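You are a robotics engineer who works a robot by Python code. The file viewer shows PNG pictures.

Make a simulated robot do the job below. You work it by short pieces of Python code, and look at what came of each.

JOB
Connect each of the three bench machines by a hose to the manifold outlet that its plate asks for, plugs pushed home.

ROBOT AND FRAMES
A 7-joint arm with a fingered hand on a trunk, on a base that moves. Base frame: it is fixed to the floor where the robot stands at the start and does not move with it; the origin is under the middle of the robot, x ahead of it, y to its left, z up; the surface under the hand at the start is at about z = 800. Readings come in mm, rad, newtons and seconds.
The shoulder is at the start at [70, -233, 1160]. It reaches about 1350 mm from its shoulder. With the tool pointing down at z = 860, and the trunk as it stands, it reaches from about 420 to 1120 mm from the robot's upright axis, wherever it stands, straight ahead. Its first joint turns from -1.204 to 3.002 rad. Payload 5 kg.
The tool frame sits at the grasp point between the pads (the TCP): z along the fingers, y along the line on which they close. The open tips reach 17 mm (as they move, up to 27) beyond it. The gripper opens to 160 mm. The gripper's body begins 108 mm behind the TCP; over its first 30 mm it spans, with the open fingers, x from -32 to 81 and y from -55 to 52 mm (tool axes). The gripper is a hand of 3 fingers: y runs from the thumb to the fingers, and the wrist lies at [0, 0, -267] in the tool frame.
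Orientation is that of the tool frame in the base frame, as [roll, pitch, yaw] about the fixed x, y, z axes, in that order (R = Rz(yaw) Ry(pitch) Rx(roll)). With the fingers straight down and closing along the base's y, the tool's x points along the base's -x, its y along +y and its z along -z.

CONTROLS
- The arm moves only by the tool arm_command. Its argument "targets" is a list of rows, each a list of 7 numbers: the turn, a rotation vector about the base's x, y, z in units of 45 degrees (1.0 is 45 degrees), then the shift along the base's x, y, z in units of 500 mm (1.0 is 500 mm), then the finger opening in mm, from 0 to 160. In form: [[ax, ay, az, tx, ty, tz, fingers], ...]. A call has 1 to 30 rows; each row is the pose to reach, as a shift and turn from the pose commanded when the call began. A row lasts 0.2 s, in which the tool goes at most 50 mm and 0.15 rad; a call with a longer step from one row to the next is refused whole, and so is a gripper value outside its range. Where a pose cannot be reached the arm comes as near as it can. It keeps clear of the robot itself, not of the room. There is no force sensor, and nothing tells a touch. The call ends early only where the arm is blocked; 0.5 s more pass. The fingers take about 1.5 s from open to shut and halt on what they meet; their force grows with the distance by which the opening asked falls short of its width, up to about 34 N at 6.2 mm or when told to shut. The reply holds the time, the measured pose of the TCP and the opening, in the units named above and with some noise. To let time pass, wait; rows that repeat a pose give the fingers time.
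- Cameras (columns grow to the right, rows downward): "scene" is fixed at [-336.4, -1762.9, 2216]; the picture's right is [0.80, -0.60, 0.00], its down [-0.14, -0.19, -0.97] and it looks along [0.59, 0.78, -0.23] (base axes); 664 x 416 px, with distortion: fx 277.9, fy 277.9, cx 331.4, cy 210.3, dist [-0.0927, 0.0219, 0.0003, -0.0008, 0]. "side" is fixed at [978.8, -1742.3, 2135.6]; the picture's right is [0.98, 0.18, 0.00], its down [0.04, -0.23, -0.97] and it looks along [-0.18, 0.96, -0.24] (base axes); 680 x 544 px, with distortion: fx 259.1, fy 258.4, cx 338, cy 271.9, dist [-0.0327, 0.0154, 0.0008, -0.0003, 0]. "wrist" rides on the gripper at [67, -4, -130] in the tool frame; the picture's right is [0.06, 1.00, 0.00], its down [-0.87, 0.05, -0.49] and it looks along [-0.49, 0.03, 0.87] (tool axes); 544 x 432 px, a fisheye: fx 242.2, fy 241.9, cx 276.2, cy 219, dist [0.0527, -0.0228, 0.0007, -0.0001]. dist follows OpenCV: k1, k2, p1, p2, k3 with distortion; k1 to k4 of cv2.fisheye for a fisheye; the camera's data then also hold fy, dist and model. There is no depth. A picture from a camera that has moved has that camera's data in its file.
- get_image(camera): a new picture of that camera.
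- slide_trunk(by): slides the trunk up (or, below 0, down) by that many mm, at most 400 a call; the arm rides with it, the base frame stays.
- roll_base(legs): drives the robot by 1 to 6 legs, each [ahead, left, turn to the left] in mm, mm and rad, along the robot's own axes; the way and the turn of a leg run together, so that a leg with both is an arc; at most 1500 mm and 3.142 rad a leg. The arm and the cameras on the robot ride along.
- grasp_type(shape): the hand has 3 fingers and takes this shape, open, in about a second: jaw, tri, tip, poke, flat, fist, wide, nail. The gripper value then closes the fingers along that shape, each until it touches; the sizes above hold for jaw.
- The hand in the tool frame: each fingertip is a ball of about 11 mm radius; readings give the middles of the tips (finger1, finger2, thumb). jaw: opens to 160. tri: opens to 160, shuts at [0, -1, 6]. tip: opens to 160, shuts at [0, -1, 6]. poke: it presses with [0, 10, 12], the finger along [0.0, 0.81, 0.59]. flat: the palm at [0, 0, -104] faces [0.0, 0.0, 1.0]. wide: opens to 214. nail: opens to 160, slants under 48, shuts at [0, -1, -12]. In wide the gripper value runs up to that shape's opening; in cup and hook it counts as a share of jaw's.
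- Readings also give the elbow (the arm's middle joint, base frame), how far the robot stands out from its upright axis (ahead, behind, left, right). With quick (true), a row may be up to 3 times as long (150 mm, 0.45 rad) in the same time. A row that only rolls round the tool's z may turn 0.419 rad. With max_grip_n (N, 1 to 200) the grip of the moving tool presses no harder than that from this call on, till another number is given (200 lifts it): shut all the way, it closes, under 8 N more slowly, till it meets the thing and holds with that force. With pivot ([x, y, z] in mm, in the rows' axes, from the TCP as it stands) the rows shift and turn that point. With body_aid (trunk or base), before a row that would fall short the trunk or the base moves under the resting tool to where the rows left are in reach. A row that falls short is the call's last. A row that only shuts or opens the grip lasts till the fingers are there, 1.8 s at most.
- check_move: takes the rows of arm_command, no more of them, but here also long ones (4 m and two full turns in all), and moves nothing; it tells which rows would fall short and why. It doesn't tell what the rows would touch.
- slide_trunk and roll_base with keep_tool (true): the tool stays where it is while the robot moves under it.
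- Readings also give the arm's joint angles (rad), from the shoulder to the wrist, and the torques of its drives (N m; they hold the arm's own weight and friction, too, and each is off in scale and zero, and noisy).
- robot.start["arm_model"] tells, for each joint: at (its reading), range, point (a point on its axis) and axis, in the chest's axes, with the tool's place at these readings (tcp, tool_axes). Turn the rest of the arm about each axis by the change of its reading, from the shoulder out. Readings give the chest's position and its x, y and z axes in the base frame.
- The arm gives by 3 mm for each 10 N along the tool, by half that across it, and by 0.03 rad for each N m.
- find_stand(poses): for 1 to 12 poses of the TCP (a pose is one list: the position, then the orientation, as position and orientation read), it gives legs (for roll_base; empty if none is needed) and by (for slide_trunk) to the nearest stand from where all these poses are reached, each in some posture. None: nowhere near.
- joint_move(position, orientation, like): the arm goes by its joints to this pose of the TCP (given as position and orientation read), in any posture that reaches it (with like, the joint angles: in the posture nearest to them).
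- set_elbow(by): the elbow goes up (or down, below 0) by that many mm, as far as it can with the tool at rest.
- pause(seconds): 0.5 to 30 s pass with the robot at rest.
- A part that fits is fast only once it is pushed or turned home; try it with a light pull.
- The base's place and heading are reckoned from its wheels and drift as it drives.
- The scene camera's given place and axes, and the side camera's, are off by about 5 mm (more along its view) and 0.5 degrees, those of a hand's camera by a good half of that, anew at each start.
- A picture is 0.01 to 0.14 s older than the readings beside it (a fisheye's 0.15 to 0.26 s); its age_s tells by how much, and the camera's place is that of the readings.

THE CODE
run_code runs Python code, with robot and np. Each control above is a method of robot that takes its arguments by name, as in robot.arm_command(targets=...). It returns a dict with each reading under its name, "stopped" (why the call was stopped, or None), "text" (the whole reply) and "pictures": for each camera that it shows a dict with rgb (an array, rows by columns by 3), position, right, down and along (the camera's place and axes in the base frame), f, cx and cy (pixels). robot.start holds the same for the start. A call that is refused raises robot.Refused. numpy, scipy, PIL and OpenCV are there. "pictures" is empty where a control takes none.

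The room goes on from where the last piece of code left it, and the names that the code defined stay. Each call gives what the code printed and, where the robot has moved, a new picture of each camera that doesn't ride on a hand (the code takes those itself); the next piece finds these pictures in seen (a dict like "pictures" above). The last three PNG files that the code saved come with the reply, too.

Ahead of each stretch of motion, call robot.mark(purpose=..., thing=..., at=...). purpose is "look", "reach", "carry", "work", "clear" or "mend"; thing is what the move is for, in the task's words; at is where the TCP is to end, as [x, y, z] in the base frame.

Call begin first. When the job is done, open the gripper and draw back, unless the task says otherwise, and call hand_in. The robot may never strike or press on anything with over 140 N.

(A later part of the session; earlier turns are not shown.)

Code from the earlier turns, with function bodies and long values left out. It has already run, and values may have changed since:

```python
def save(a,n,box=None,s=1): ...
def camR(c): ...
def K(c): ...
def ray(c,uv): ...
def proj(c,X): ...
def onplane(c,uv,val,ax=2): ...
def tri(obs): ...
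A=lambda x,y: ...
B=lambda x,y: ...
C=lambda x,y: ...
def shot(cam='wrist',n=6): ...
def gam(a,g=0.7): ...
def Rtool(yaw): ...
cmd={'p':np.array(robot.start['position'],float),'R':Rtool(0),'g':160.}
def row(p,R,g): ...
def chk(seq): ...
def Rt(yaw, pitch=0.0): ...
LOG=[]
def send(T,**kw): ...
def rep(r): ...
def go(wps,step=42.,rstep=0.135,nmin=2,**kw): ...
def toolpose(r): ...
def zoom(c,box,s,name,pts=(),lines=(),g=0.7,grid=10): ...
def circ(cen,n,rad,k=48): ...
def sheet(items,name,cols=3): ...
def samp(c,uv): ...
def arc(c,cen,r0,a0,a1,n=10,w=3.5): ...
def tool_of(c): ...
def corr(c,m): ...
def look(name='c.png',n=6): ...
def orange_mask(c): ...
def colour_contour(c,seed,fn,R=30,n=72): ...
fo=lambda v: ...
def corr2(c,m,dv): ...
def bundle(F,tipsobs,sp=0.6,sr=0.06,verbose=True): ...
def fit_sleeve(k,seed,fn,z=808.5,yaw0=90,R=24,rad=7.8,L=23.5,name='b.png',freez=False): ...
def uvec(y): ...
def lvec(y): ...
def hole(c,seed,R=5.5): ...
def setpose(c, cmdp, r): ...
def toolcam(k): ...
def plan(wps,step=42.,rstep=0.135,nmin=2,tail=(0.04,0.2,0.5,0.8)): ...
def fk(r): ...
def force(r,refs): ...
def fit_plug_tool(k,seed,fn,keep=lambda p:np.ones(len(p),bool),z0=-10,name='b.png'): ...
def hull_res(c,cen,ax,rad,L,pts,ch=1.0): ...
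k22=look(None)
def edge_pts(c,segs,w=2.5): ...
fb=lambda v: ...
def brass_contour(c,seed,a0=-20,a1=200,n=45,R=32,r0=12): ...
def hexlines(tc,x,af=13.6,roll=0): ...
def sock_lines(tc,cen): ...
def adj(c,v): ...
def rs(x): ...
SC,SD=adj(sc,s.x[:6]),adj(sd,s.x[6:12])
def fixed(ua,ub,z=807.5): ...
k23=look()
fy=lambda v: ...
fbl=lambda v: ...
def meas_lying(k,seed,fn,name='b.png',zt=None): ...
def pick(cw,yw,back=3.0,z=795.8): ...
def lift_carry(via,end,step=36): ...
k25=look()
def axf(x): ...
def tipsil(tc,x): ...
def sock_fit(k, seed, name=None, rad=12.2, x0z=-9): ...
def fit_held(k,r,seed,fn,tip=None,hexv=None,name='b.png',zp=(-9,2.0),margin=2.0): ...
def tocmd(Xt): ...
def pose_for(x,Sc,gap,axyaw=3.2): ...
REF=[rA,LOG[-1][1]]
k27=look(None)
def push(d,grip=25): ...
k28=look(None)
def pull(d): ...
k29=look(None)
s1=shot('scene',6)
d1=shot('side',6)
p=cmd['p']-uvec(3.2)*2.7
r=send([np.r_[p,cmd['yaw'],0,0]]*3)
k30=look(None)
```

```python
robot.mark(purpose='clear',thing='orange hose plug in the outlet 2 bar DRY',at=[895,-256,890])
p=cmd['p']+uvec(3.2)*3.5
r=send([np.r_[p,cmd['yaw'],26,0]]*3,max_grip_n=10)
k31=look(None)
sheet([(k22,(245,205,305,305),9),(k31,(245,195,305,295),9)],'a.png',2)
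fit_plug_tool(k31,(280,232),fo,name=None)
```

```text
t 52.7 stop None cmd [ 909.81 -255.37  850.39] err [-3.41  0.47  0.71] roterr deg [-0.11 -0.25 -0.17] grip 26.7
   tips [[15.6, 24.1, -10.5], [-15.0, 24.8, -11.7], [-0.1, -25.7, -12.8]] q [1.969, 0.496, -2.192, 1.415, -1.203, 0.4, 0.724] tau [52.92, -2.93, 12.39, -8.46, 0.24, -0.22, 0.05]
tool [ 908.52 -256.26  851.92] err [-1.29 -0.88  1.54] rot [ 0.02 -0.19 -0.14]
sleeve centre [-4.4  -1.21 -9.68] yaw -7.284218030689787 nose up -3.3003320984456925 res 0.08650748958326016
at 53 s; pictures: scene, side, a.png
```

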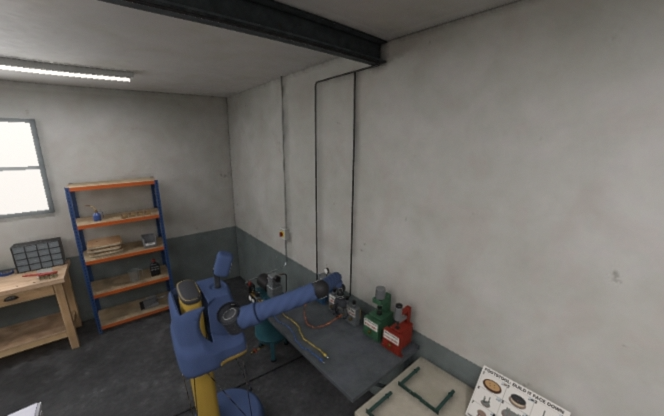

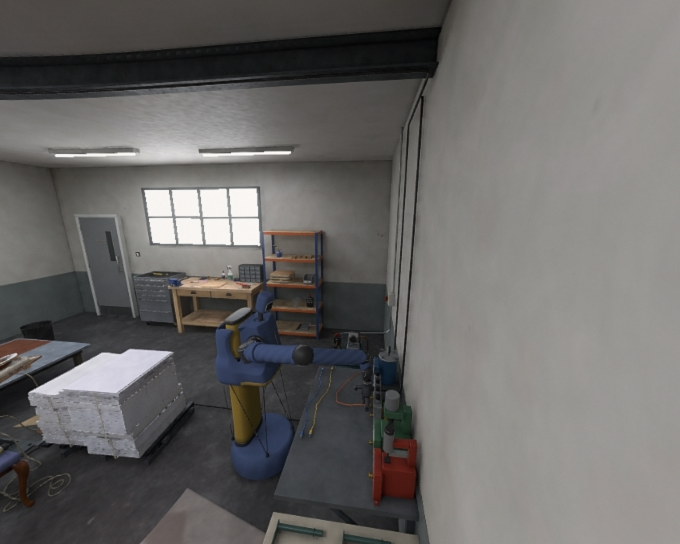

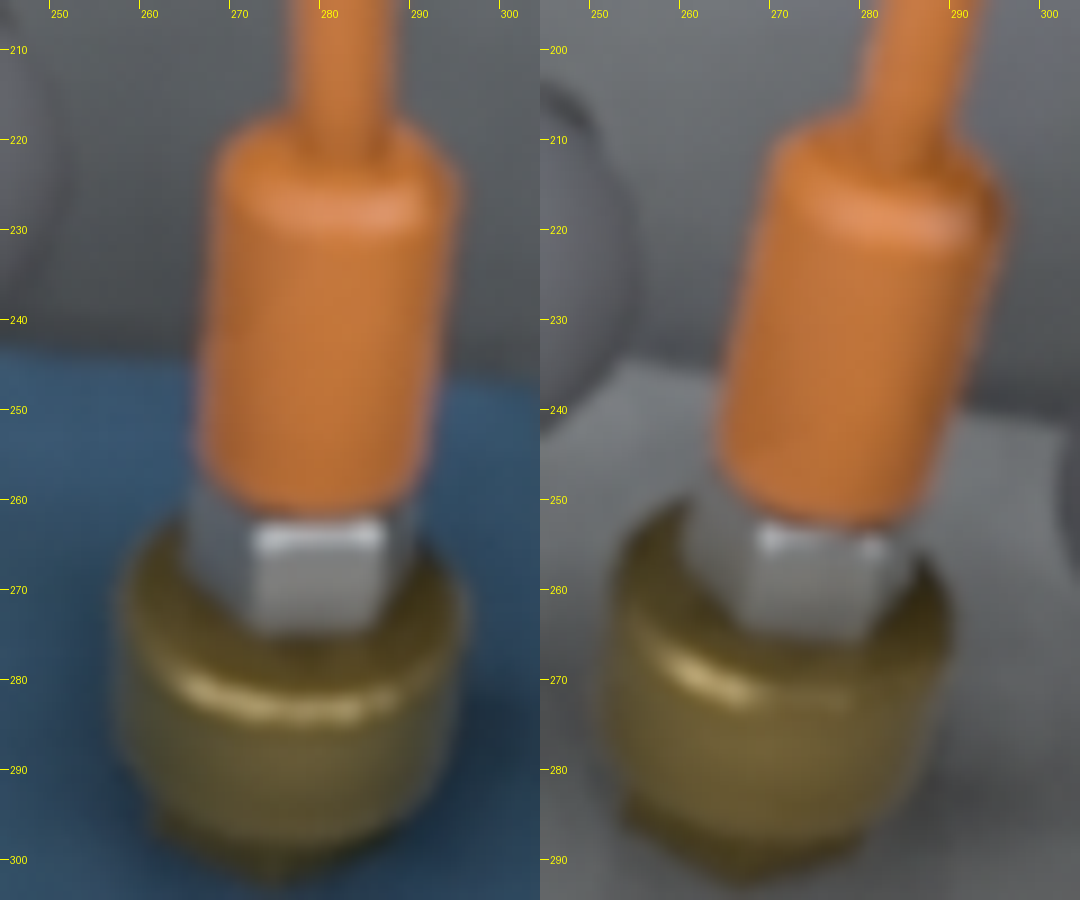

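```python
c23=[l[0] for l in LOG if abs(l[1]['time_s']-38.2)<.06][0]
def incmd(k,c):
    o=toolcam(k); Rm=c['R'].as_matrix(); o['position']=c['p']+Rm@o['position']; o['right'],o['down'],o['along']=(Rm@camR(o)).T; return o
q23=incmd(k23,c23)
print(onplane(q23,np.array([(129,224.5),(124.5,195),(121,160),(91.5,241),(84,215)]),807.3))
print('green',onplane(q23,(493.67,328.97),858.3))
c25=[l[0] for l in LOG if abs(l[1]['time_s']-44.6)<.06][0]; q25=incmd(k25,c25)
hg=hole(k25,(9,252.5),3); print(hg,tri([(q23,(493.67,328.97)),(q25,hg)]))
print(fixed((324.3,354.4),(310.2,431)),fixed((327.2,357),(309.2,435)))
```

```text
[[ 589.61 -474.96  807.3 ]
 [ 590.87 -448.82  807.3 ]
 [ 592.4  -421.27  807.3 ]
 [ 540.87 -498.26  807.3 ]
 [ 541.29 -470.96  807.3 ]]
green [ 954.18 -541.02  858.3 ]
[  8.53 252.57] (array([ 950.02, -538.46,  860.52]), [array([0.2, 0.5]), array([ 0.4, -0.3])])
(array([ 587.14, -479.68,  807.5 ]), array([-0.2,  0. ,  0.1,  0.1])) (array([ 589.15, -510.1 ,  807.5 ]), array([-0.2, -0.2,  0. ,  0.3]))
at 53 s; pictures: none, as the robot has not moved
```

```python
robot.mark(purpose='reach',thing='right plug of the yellow hose',at=[589,-484,799])
p0=cmd['p'].copy()
r=go([(p0+[-8,0,30],cmd['yaw'],26),(p0+[-70,-30,58],0,28),((620,-455,862),-80,30),((590,-484,828),-92,30)],step=44)
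free_r=r
k32=look()
```

```text
t 56.5 stop None cmd [ 590. -484.  828.] err [-1.5  1.7 -0.8] roterr deg [0.12 0.03 0.12] grip 28.9
   tips [[15.3, 24.7, -12.0], [-15.2, 25.8, -11.5], [0.4, -27.1, -13.0]] q [2.128, 1.232, -2.176, 2.121, -1.417, 0.108, 2.445] tau [27.16, -17.02, 13.72, -1.89, 0.27, -0.11, 0.06]
tool [ 587.49 -483.58  828.29] err [-2.51  0.42  0.29] rot [0.01 0.18 0.12]
at 57 s; pictures: scene, side, c.png
```

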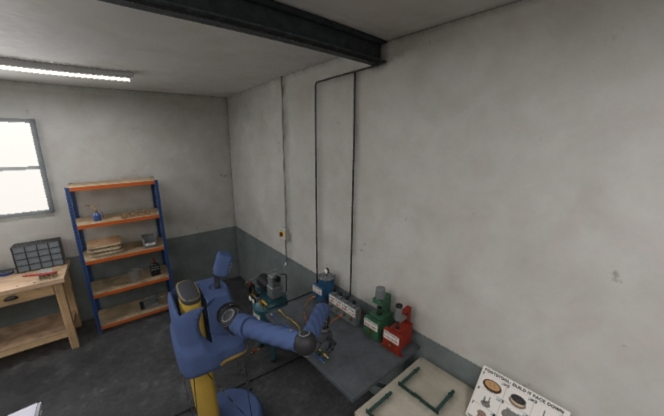

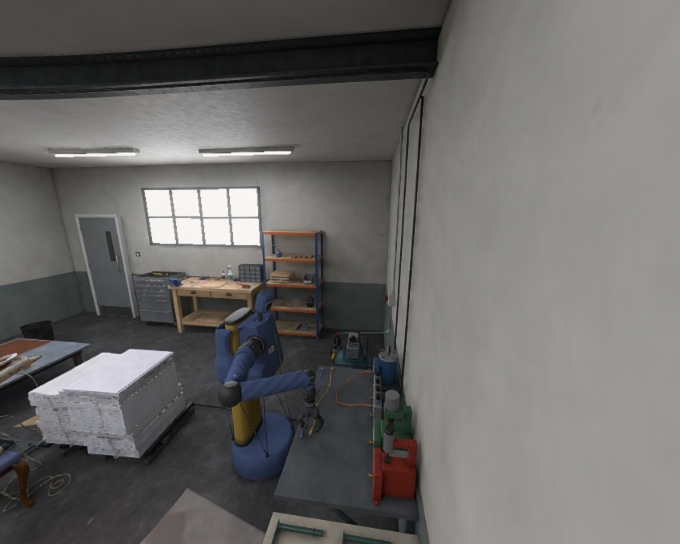

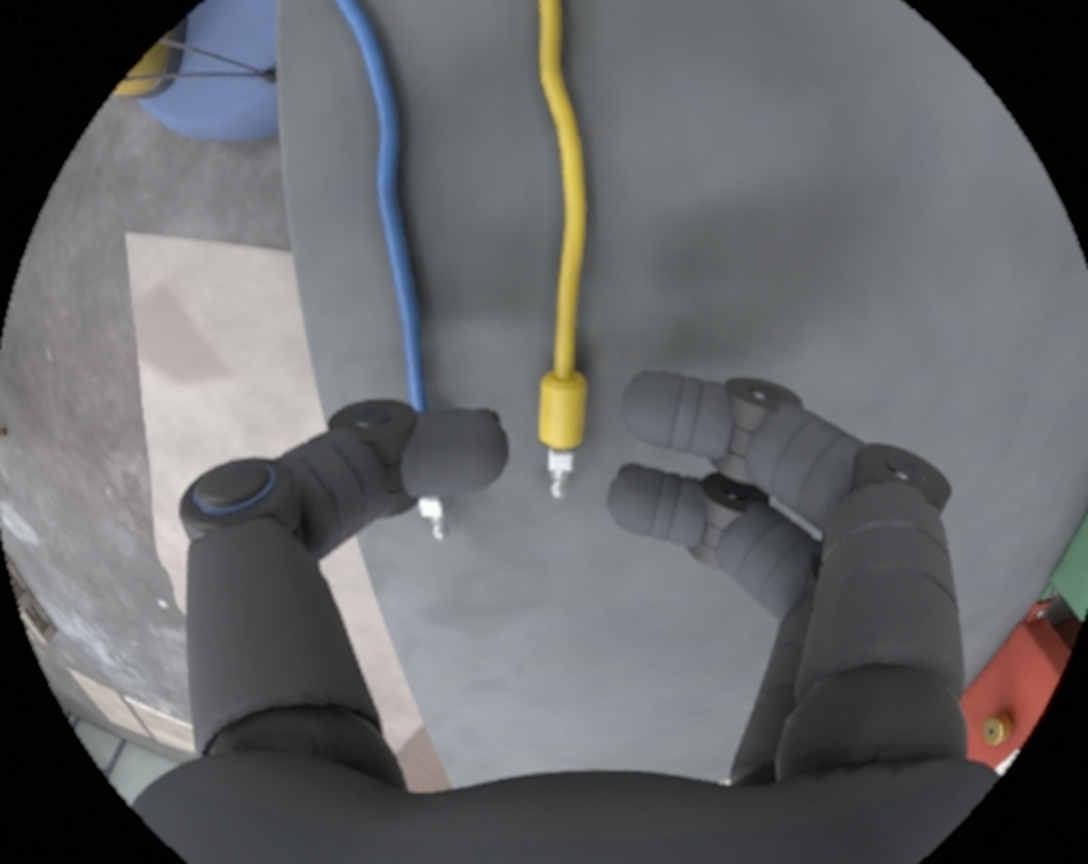

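```python
cw,yw=meas_lying(k32,(281,205),fy)
q32=incmd(k32,cmd)
hr=hole(k32,(495.5,365.5),2.5); print('red',hr,onplane(q32,hr,858.3))
print('blue tip/hex',onplane(q32,np.array([(219.5,268.5),(215,254.5),(208.5,203)]),807.3))
def pick(cw,yw,back=3.0,z=795.8,op=30):
    p=cw-uvec(yw)*back+lvec(yw)*1.3; p[2]=z
    mid=p.copy(); mid[2]=z+18
    T=plan([(mid,yw,op),(p,yw,op)],step=12,tail=(0.25,0.6))
    T=np.vstack([T]+[np.r_[p,yw,0,0]]*3)
    return send(T,max_grip_n=10)
```

```text
in tool [-2.16 -0.4  20.7 ] dyaw 1.436830340927617 r 7.4654524695284215 L 24.114555458933918 res 0.057651884984167234 -> cmd frame [ 589.52 -486.15  807.3 ] -90.56316965907239
red [495.21 365.21] [ 958.28 -734.18  858.3 ]
blue tip/hex [[ 541.89 -546.19  807.3 ]
 [ 539.68 -531.69  807.3 ]
 [ 539.32 -486.67  807.3 ]]
at 57 s; pictures: b.png
```

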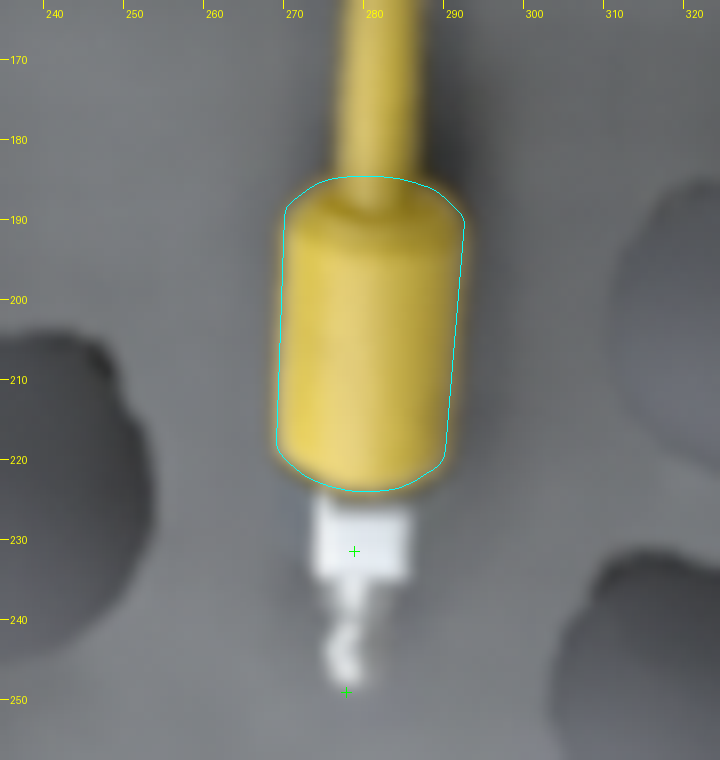

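```python
r=pick(cw,yw,op=26); print(force(r,[free_r]))
ok=7.5<r['grip_width']<14
SG=np.array([952,-539.7,858.3]); xn=np.array([-4.2,-1.4,-8.1,np.radians(-6),0])
pre,yp=pose_for(xn,SG,20,3.0); print(pre,yp,ok)
if ok:
    robot.mark(purpose='carry',thing='yellow hose plug to the green machine',at=[float(v) for v in pre])
    r=lift_carry([((622,-500,845),-76,0),(pre-uvec(3)*50+[0,-2,2],0,0)],(pre,yp,0))
    r=robot.pause(seconds=0.5); rep(r); rA=r
k33=look()
zoom(k33,(220,180,350,335),7,'a.png')
```

```text
t 58.9 stop None cmd [ 590.85 -483.16  795.8 ] err [-1.95  0.96  2.6 ] roterr deg [0.12 0.43 0.12] grip 9.4
   tips [[15.2, 10.1, -11.9], [-15.4, 12.2, -12.3], [-1.1, -24.6, -12.4]] q [2.084, 1.222, -2.201, 2.105, -1.368, 0.075, 2.416] tau [25.05, -13.68, 11.42, -2.26, 0.78, -0.58, 0.06]
[ 2.56 -0.39 -7.05]
[ 890.21 -541.98  850.2 ] 9.0 True
t 64.0 stop None cmd [ 890.21 -541.98  850.2 ] err [-1.71 -0.42  0.7 ] roterr deg [-0.16  0.09 -0.26] grip 4.0
   tips [[14.9, 10.6, -10.9], [-15.1, 9.9, -11.0], [-0.3, -20.9, -13.0]] q [2.012, 0.763, -2.309, 1.276, -1.255, 0.412, 0.309] tau [48.05, -11.39, 11.5, -7.46, 0.34, -0.37, -0.06]
t 64.5 stop None cmd [ 890.21 -541.98  850.2 ] err [-1.61 -0.62  0.6 ] roterr deg [-0.16  0.09 -0.26] grip 4.0
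   tips [[14.9, 10.6, -10.9], [-15.1, 9.9, -11.0], [-0.3, -20.9, -13.0]] q [2.011, 0.763, -2.309, 1.276, -1.255, 0.414, 0.309] tau [46.18, -9.13, 10.18, -8.06, 0.46, -0.41, -0.01]
tool [ 887.89 -542.55  851.04] err [-2.32 -0.57  0.84] rot [-0.21  0.19 -0.27]
at 65 s; pictures: scene, side, c.png, a.png
```

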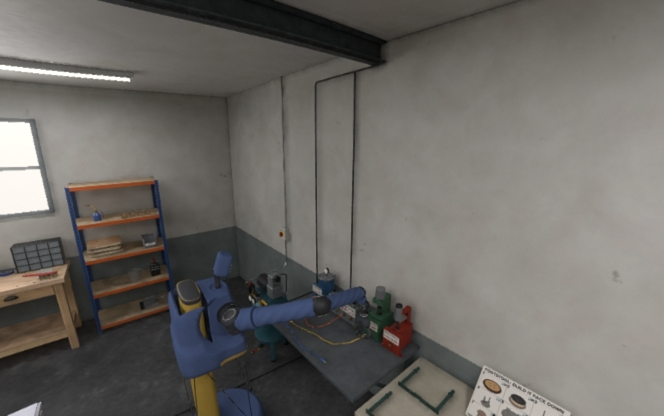

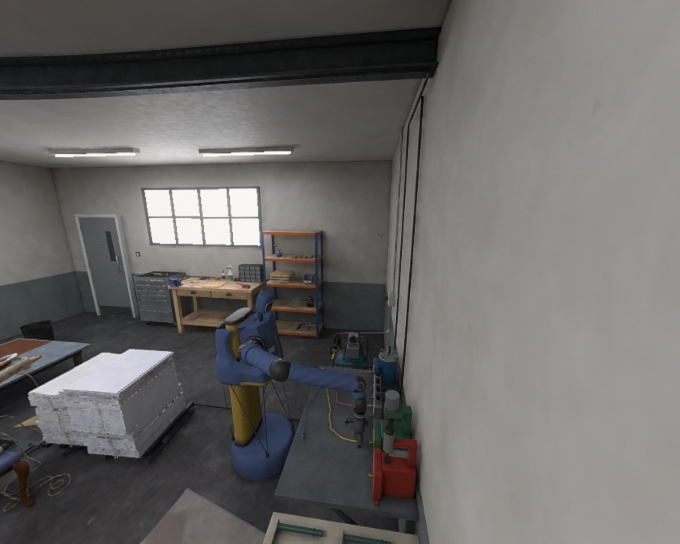

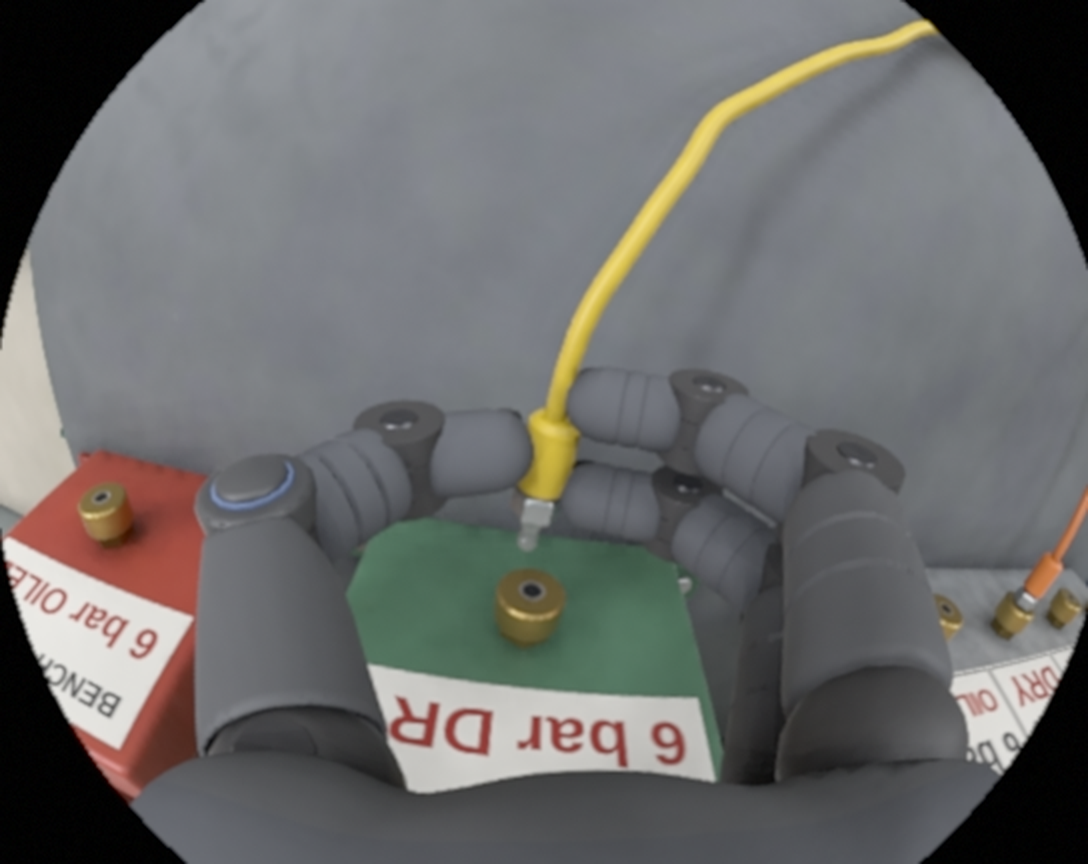

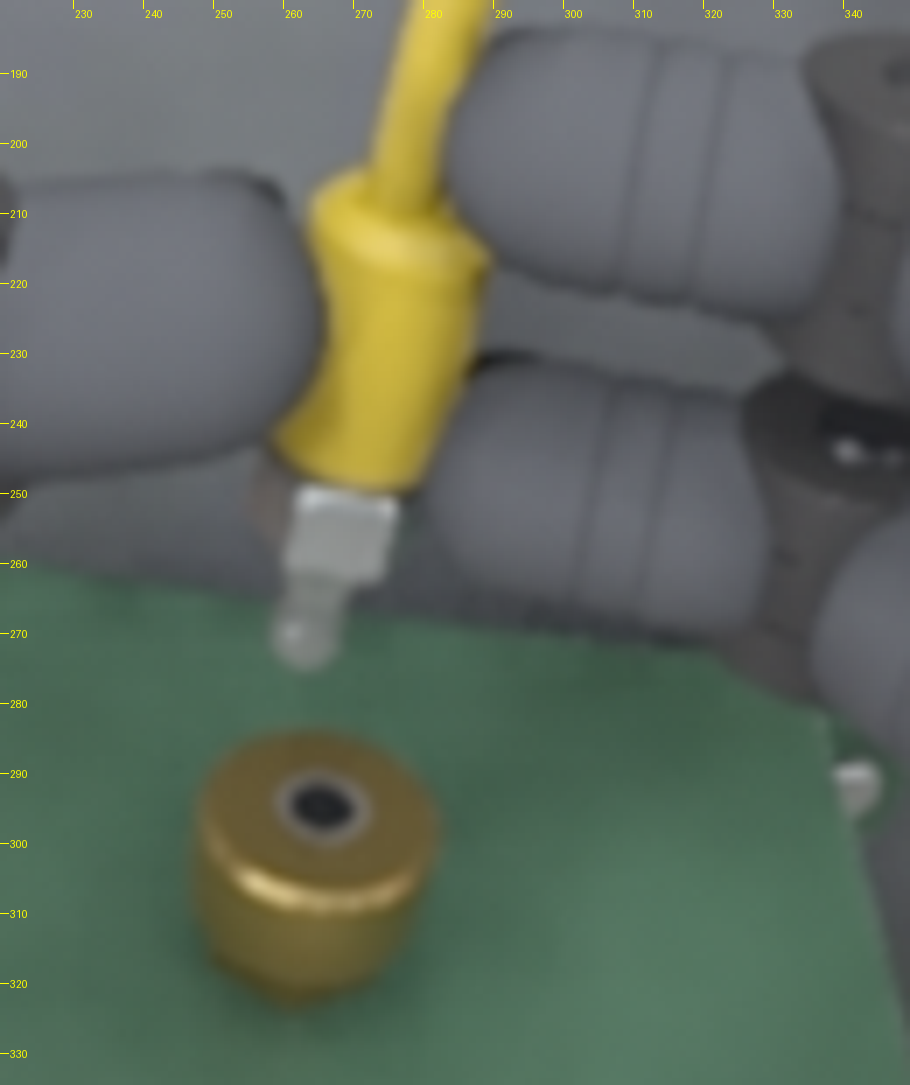

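```python
x33=fit_held(k33,rA,(274,228),fy,(263.3,275.3),262.6,zp=(-8.3,1.5))
h,X,rad=sock_fit(k33,(265.6,294.7),x0z=cmd['p'][2]-858.3)
SG=tocmd(X); print(SG)
q33=incmd(k33,cmd); hr3=hole(k33,(50,248.5),3.5); print('red',tri([(q32,hr),(q33,hr3)]),onplane(q33,hr3,858.3))
p,yw=pose_for(x33,SG,5,3.0); print(p-cmd['p'],yw)
```

```text
sleeve centre [-8.96 -3.54  0.45] yaw -2.7761053752292613 nose up 3.1441490413458233 tip [-46.36  -5.35  -1.61] res 3.59 [19.65  2.65  0.14]
hole [265.5  294.87] at z -8.100000000000023 [-60.57  -6.96  -8.1 ] radius there [12.34 -0.47 -0.55] res 0.24
[ 951.12 -539.38  858.3 ]
red (array([ 963.84, -736.77,  856.25]), [array([ 0.6, -0.9]), array([-1.8, -0.7])]) [ 961.46 -731.33  858.3 ]
[9.25 3.   6.49] 5.776105375229261
at 65 s; pictures: b.png
```

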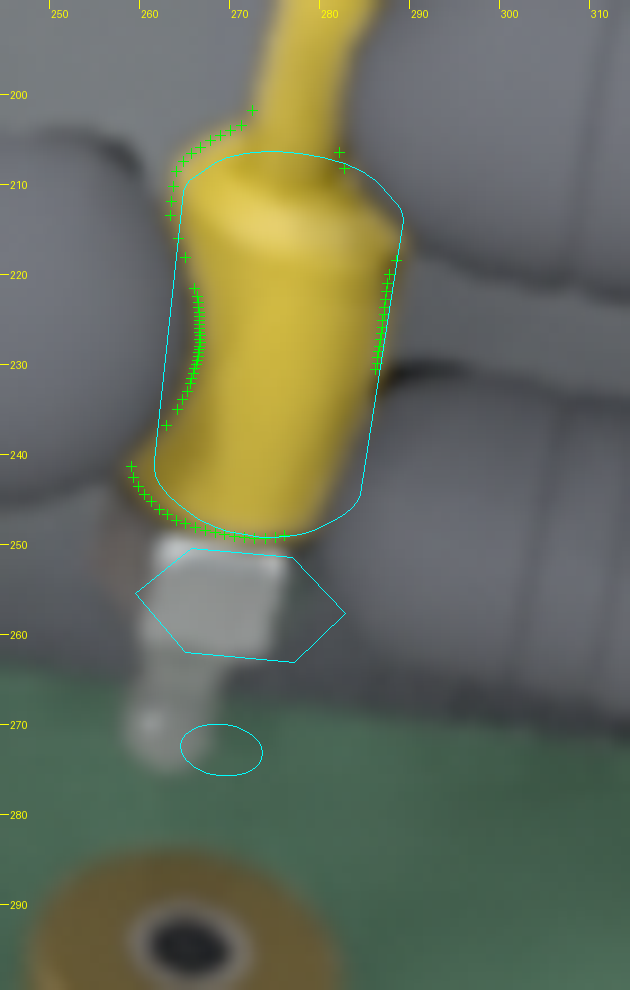

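```python
x33=fit_held(k33,rA,(274,228),fy,(263.3,275.3),262.6,zp=(-8.3,1.5),margin=4.5)
SG=tocmd(onplane(toolcam(k33),h,cmd['p'][2]-859)); print(SG)
p,yw=pose_for(x33,SG,5,3.0); print(p-cmd['p'],yw)
```

```text
sleeve centre [-3.52 -4.79 -7.34] yaw -7.307114843671685 nose up -0.34583240744857346 tip [-40.72  -9.56  -7.12] res 0.2 [-0.01  0.03  0.02]
[ 950.38 -539.51  859.  ]
[13.4   4.34  1.68] 10.307114843671684
at 65 s; pictures: b.png
```

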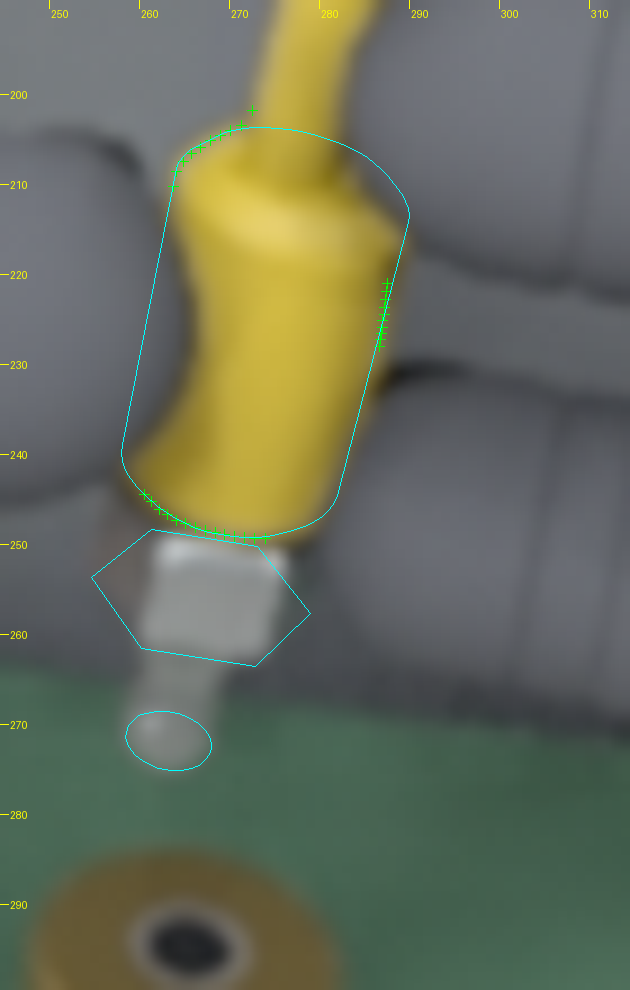

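```python
robot.mark(purpose='work',thing='yellow hose plug into the green machine',at=[float(v) for v in p+uvec(3)*20])
r0=go([(p,yw,0)],step=10)
rA=robot.pause(seconds=0.5); REF=[r0,rA]
k34=look(None)
zoom(k34,(235,190,315,315),8,'a.png')
h,X,_=sock_fit(k34,proj(toolcam(k34),(SG-cmd['p'])@cmd['R'].as_matrix()),x0z=cmd['p'][2]-SG[2]); print(tocmd(X))
```

```text
t 65.3 stop None cmd [ 903.61 -537.65  851.88] err [-2.01  1.25  1.82] roterr deg [ 0.    0.18 -0.3 ] grip 4.0
   tips [[14.9, 10.6, -10.9], [-15.1, 9.9, -11.0], [-0.3, -20.9, -13.0]] q [1.998, 0.735, -2.309, 1.23, -1.257, 0.435, 0.274] tau [49.65, -8.22, 11.48, -7.42, 0.46, -0.36, 0.34]
tool [ 902.46 -536.72  853.85] err [-1.15  0.92  1.97] rot [-0.12  0.02 -0.34]
hole [261.29 278.03] at z -7.117519903506263 [-45.03 -10.52  -7.12] radius there [11.94 -0.32 -1.09] res 0.56
[ 949.8  -539.94  859.  ]
at 66 s; pictures: scene, side, a.png
```

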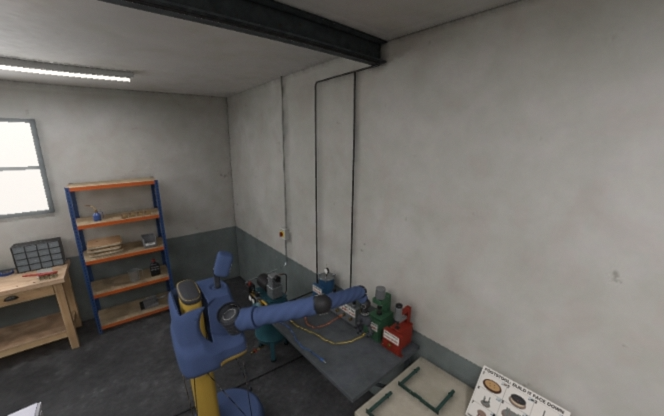

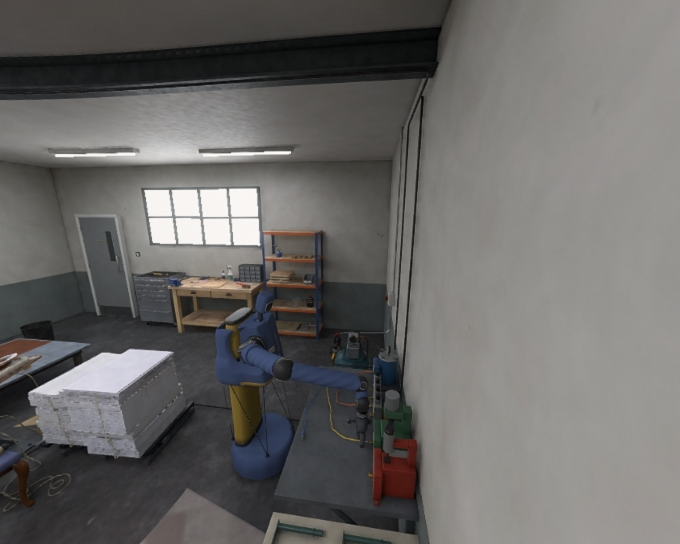

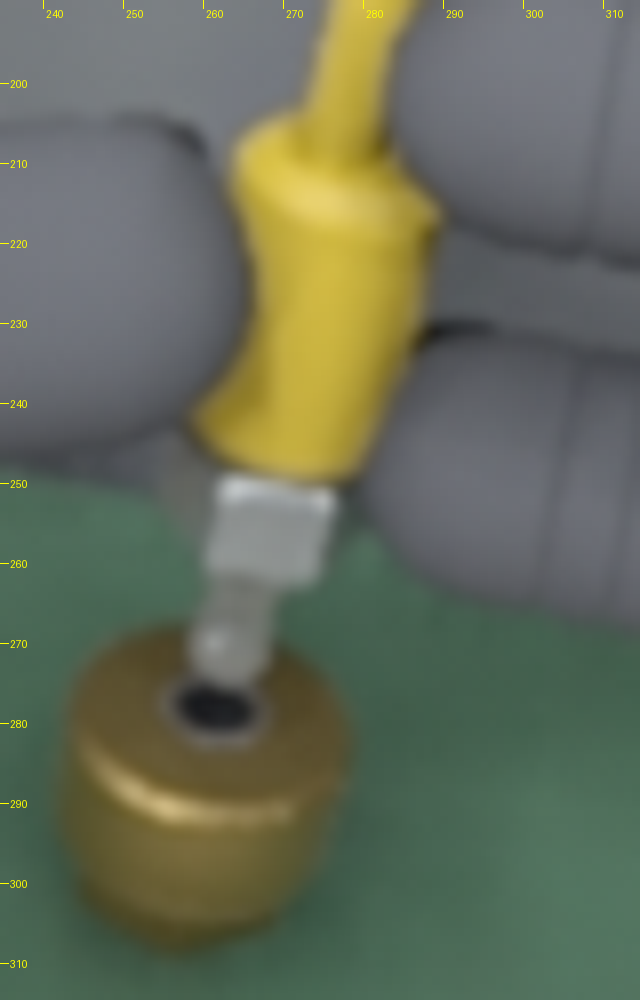

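```python
def enter(x,Sc,depth=9):
    yw=cmd['yaw']; p=Sc-Rt(yw).as_matrix()@(x[:3]+axf(x)*37.5)
    return go([(p-uvec(3.1)*1.5,yw,0),(p+uvec(3.1)*depth,yw,0)],step=5,tail=(0.3,0.7))
SG=tocmd(X)+[0,0,-0.4]
r=enter(x33,SG); print(force(r,REF))
k35=look(None)
zoom(k35,(235,190,315,315),8,'a.png')
```

```text
t 67.4 stop None cmd [ 917.01 -537.33  851.48] err [-3.01 -0.07  1.02] roterr deg [ 0.    0.18 -0.3 ] grip 3.9
   tips [[14.9, 10.6, -10.9], [-15.1, 9.9, -11.0], [-0.3, -20.9, -13.0]] q [1.983, 0.709, -2.309, 1.18, -1.257, 0.452, 0.255] tau [50.9, -10.11, 11.56, -8.46, 1.46, -1.0, -0.07]
[ 3.67 -0.69  0.27]
tool [ 915.41 -536.49  852.68] err [-1.61  0.84  1.19] rot [ 0.03  0.12 -0.24]
at 67 s; pictures: scene, side, a.png
```

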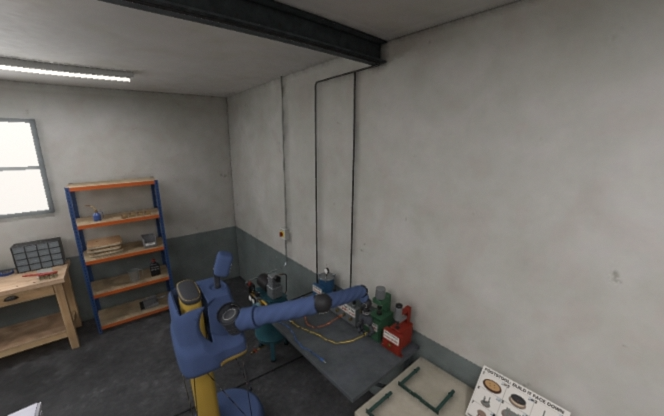

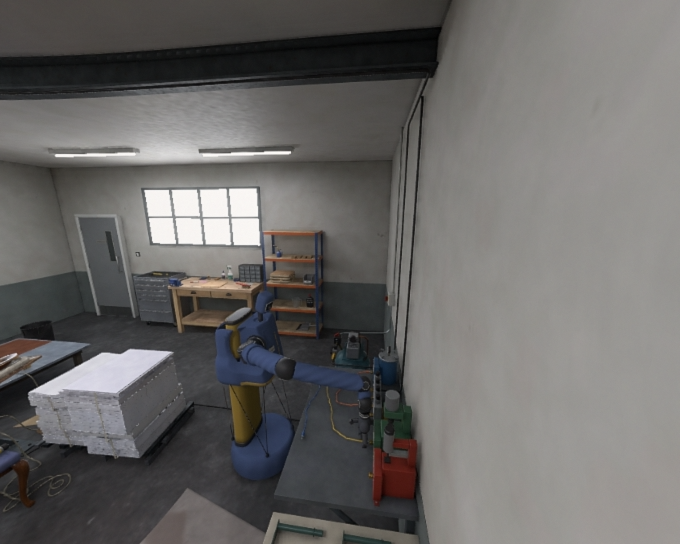

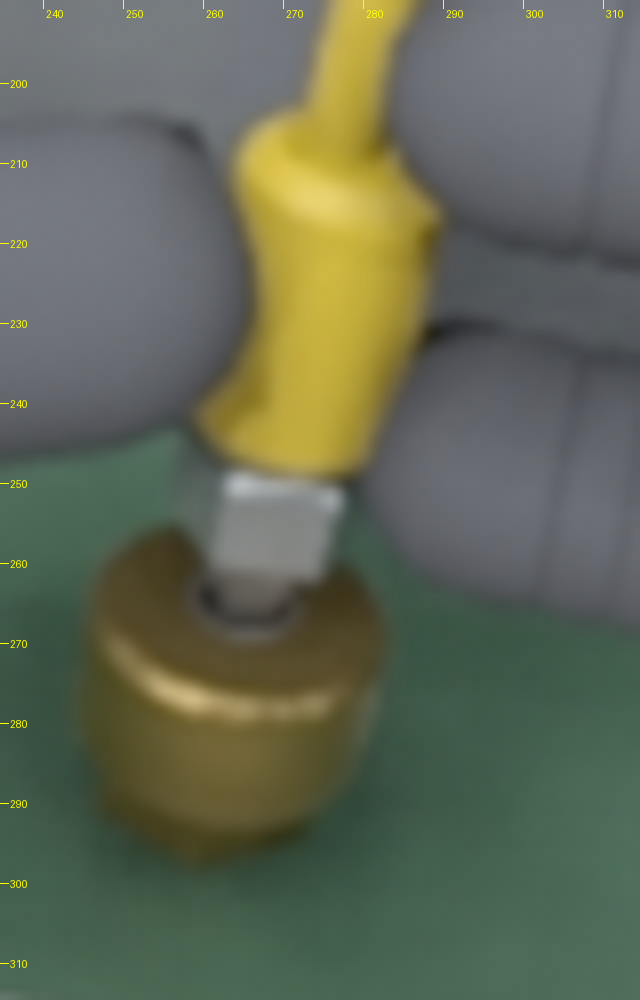

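```python
r=push(15.5); print(force(r,REF))
k36=look(None)
sheet([(k35,(235,180,325,310),6),(k36,(235,180,325,310),6)],'a.png',2)
```

```text
t 68.9 stop None cmd [ 932.49 -536.46  851.48] err [-10.69  -0.04   0.82] roterr deg [0.03 0.01 0.21] grip 2.2
   tips [[14.9, 10.6, -10.9], [-15.1, 9.9, -11.0], [0.4, -18.3, -12.1]] q [1.969, 0.686, -2.325, 1.145, -1.239, 0.473, 0.239] tau [56.29, -14.45, 17.15, -15.98, 8.36, -3.15, 0.06]
[26.75 -0.59 -1.02]
tool [ 923.37 -536.75  851.91] err [-9.12 -0.29  0.43] rot [-0.  -0.1  0.2]
at 69 s; pictures: scene, side, a.png
```

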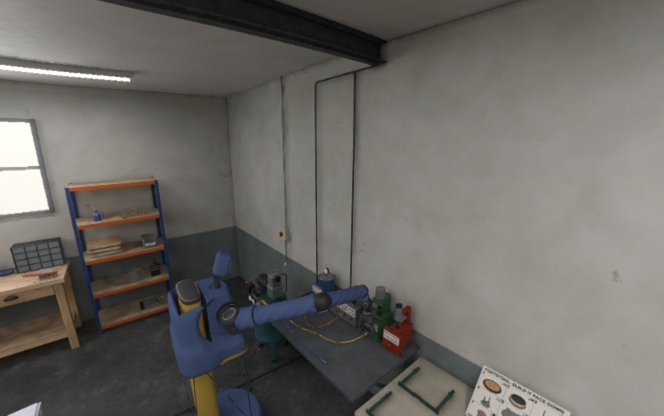

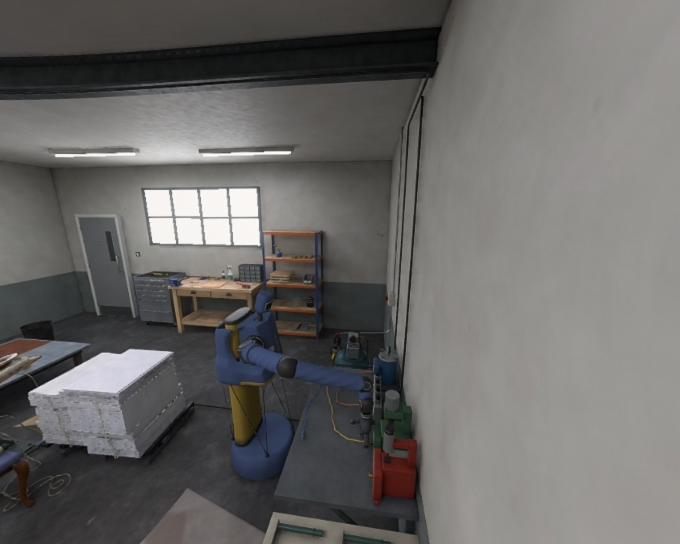

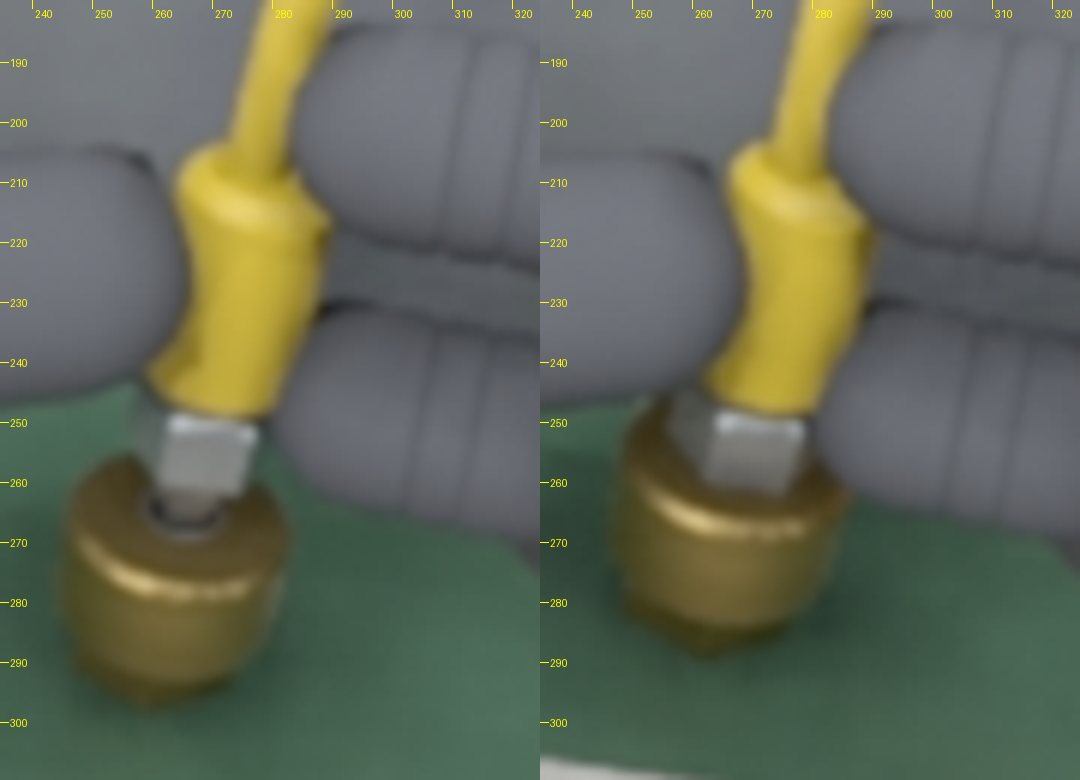

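```python
r=pull(12.5); print(force(r,REF))
k37=look(None)
sheet([(k36,(235,180,325,310),6),(k37,(235,180,325,310),6)],'a.png',2)
s1=shot('scene',6); d1=shot('side',6)
zoom(d1,(290,355,385,450),10,'b.png'); zoom(s1,(255,290,355,375),10,'c.png')
```

```text
t 70.0 stop None cmd [ 920.01 -537.16  851.48] err [1.69 0.46 0.82] roterr deg [ 0.17 -0.09  0.33] grip 1.5
   tips [[14.7, 8.7, -11.0], [-15.1, 9.9, -11.0], [0.4, -18.3, -12.1]] q [1.979, 0.7, -2.321, 1.168, -1.243, 0.463, 0.244] tau [47.53, -10.28, 8.94, -6.32, -1.82, 0.94, 0.14]
[-8.45  1.7   1.11]
tool [ 922.44 -536.02  853.26] err [2.43 1.14 1.78] rot [-0.02 -0.06  0.35]
at 70 s; pictures: scene, side, a.png, b.png, c.png
```

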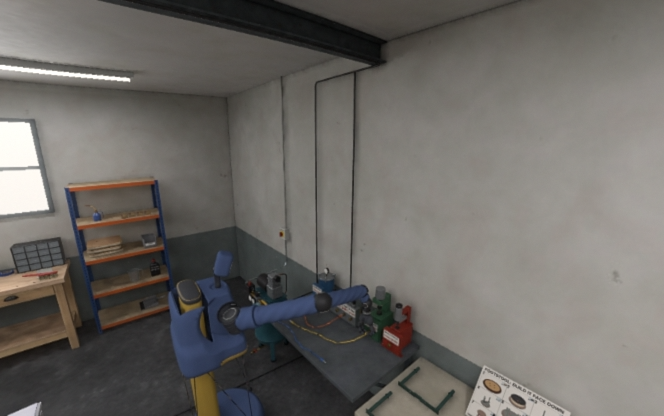

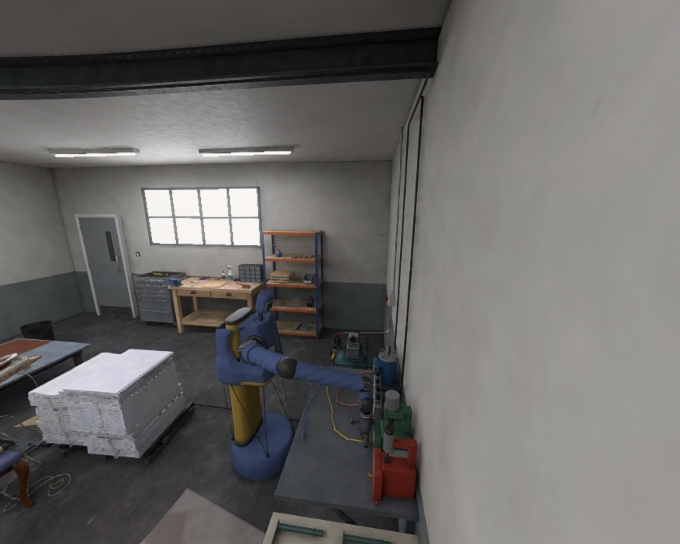

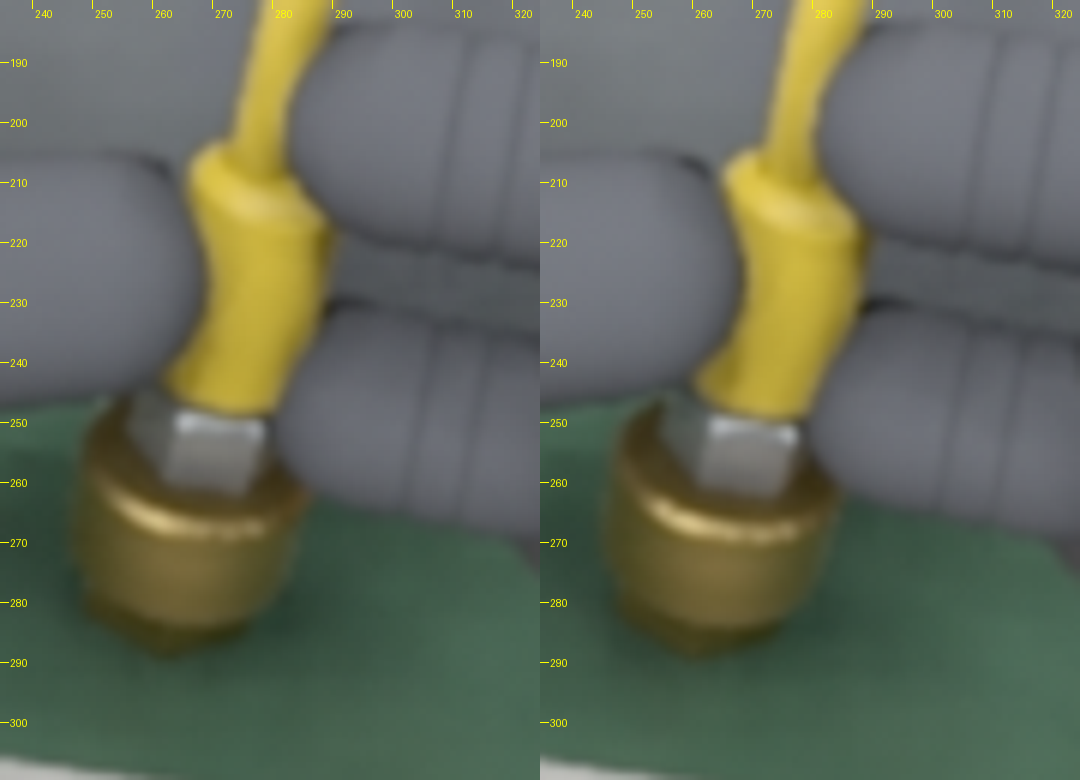

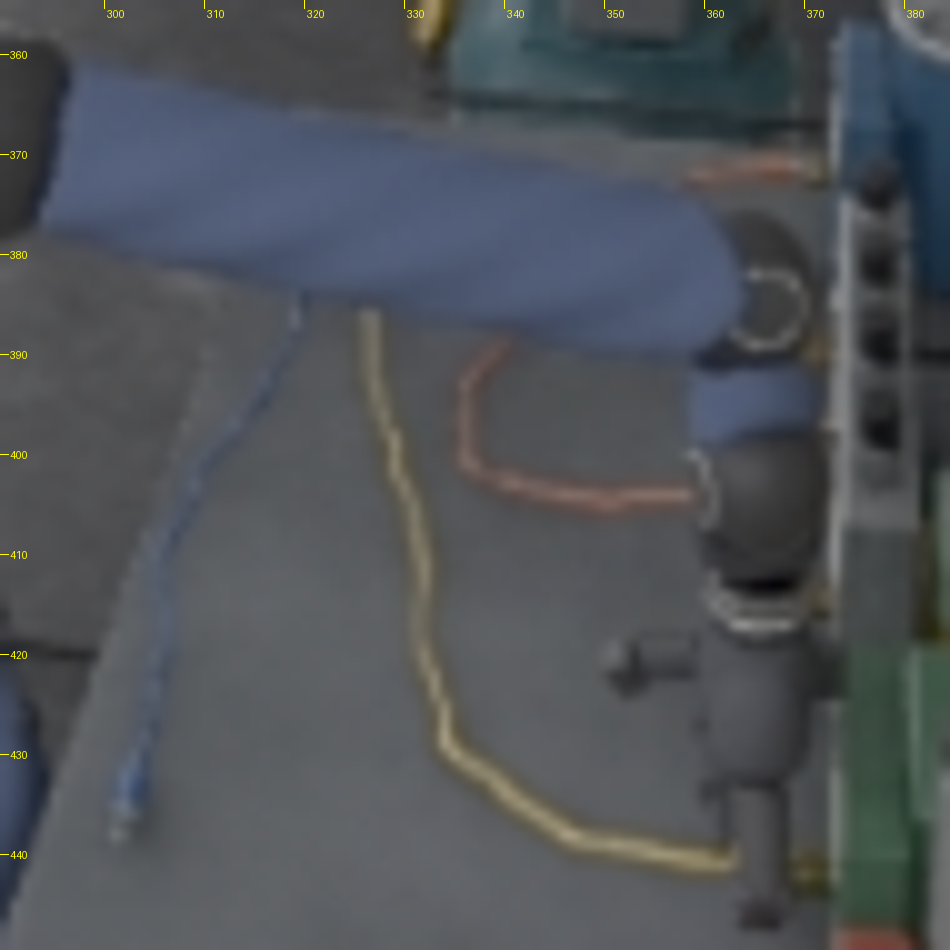

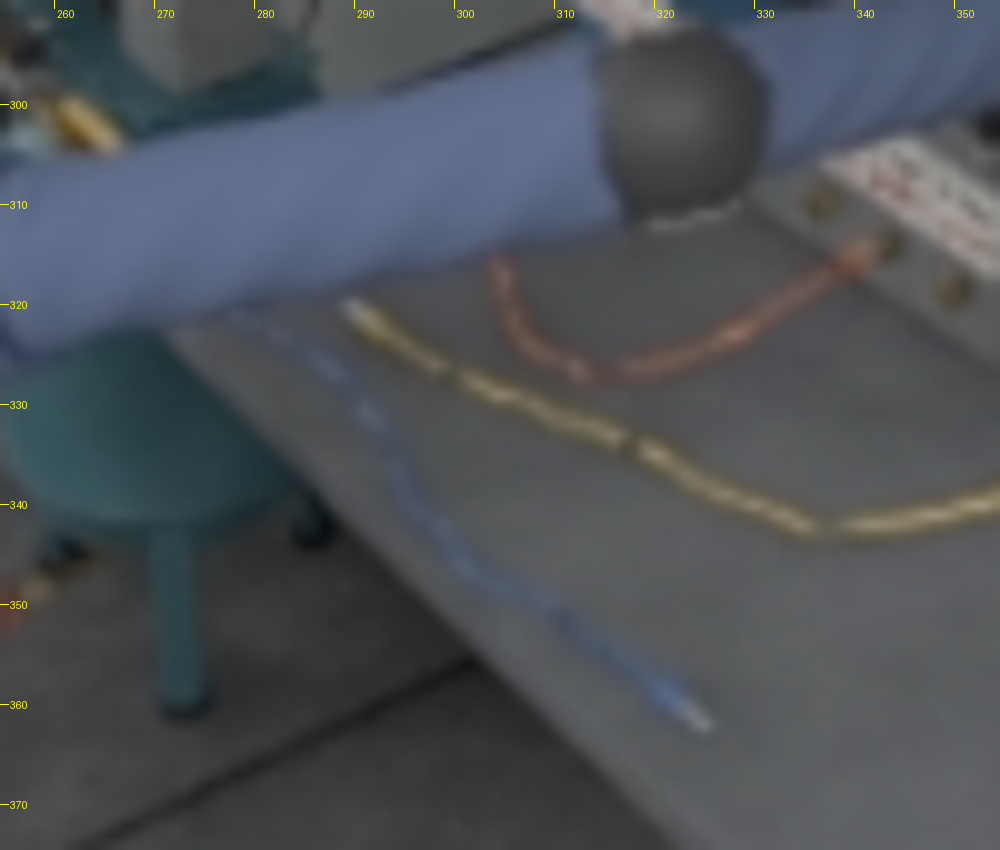

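```python
a=onplane(SC,(291.9,321.9),807.5); b=onplane(SC,(289.8,320.2),807.5); c_=onplane(SC,(297,325.6),803); print(a,b,c_, onplane(SD,(326.6,387),803),onplane(SD,(327.5,394),803))
ywl=np.degrees(np.arctan2(*(a-c_)[[1,0]])); print(ywl)
robot.mark(purpose='clear',thing='yellow hose plug in the green machine',at=[914,-537,882])
p=cmd['p']+uvec(3.2)*2.3
r=send([np.r_[p,cmd['yaw'],28,0]]*2,max_grip_n=10)
k38=look(None)
zoom(k38,(235,190,315,300),8,'a.png')
```

```text
[593.53 -26.52 807.5 ] [591.07   3.59 807.5 ] [605.07 -87.37 803.  ] [594.56 -51.59 803.  ] [ 618.37 -127.58  803.  ]
100.73796055447812
t 70.9 stop None cmd [ 922.3  -537.03  851.48] err [-1.5   1.03  2.22] roterr deg [0.14 0.08 0.21] grip 24.9
   tips [[14.7, 24.6, -11.7], [-15.6, 25.5, -11.6], [-0.2, -27.1, -13.1]] q [1.977, 0.696, -2.321, 1.164, -1.246, 0.464, 0.244] tau [49.92, -10.03, 11.55, -8.98, 0.48, -0.18, -0.21]
tool [ 920.24 -536.53  853.1 ] err [-2.07  0.5   1.61] rot [-0.03  0.08  0.27]
at 71 s; pictures: scene, side, a.png
```

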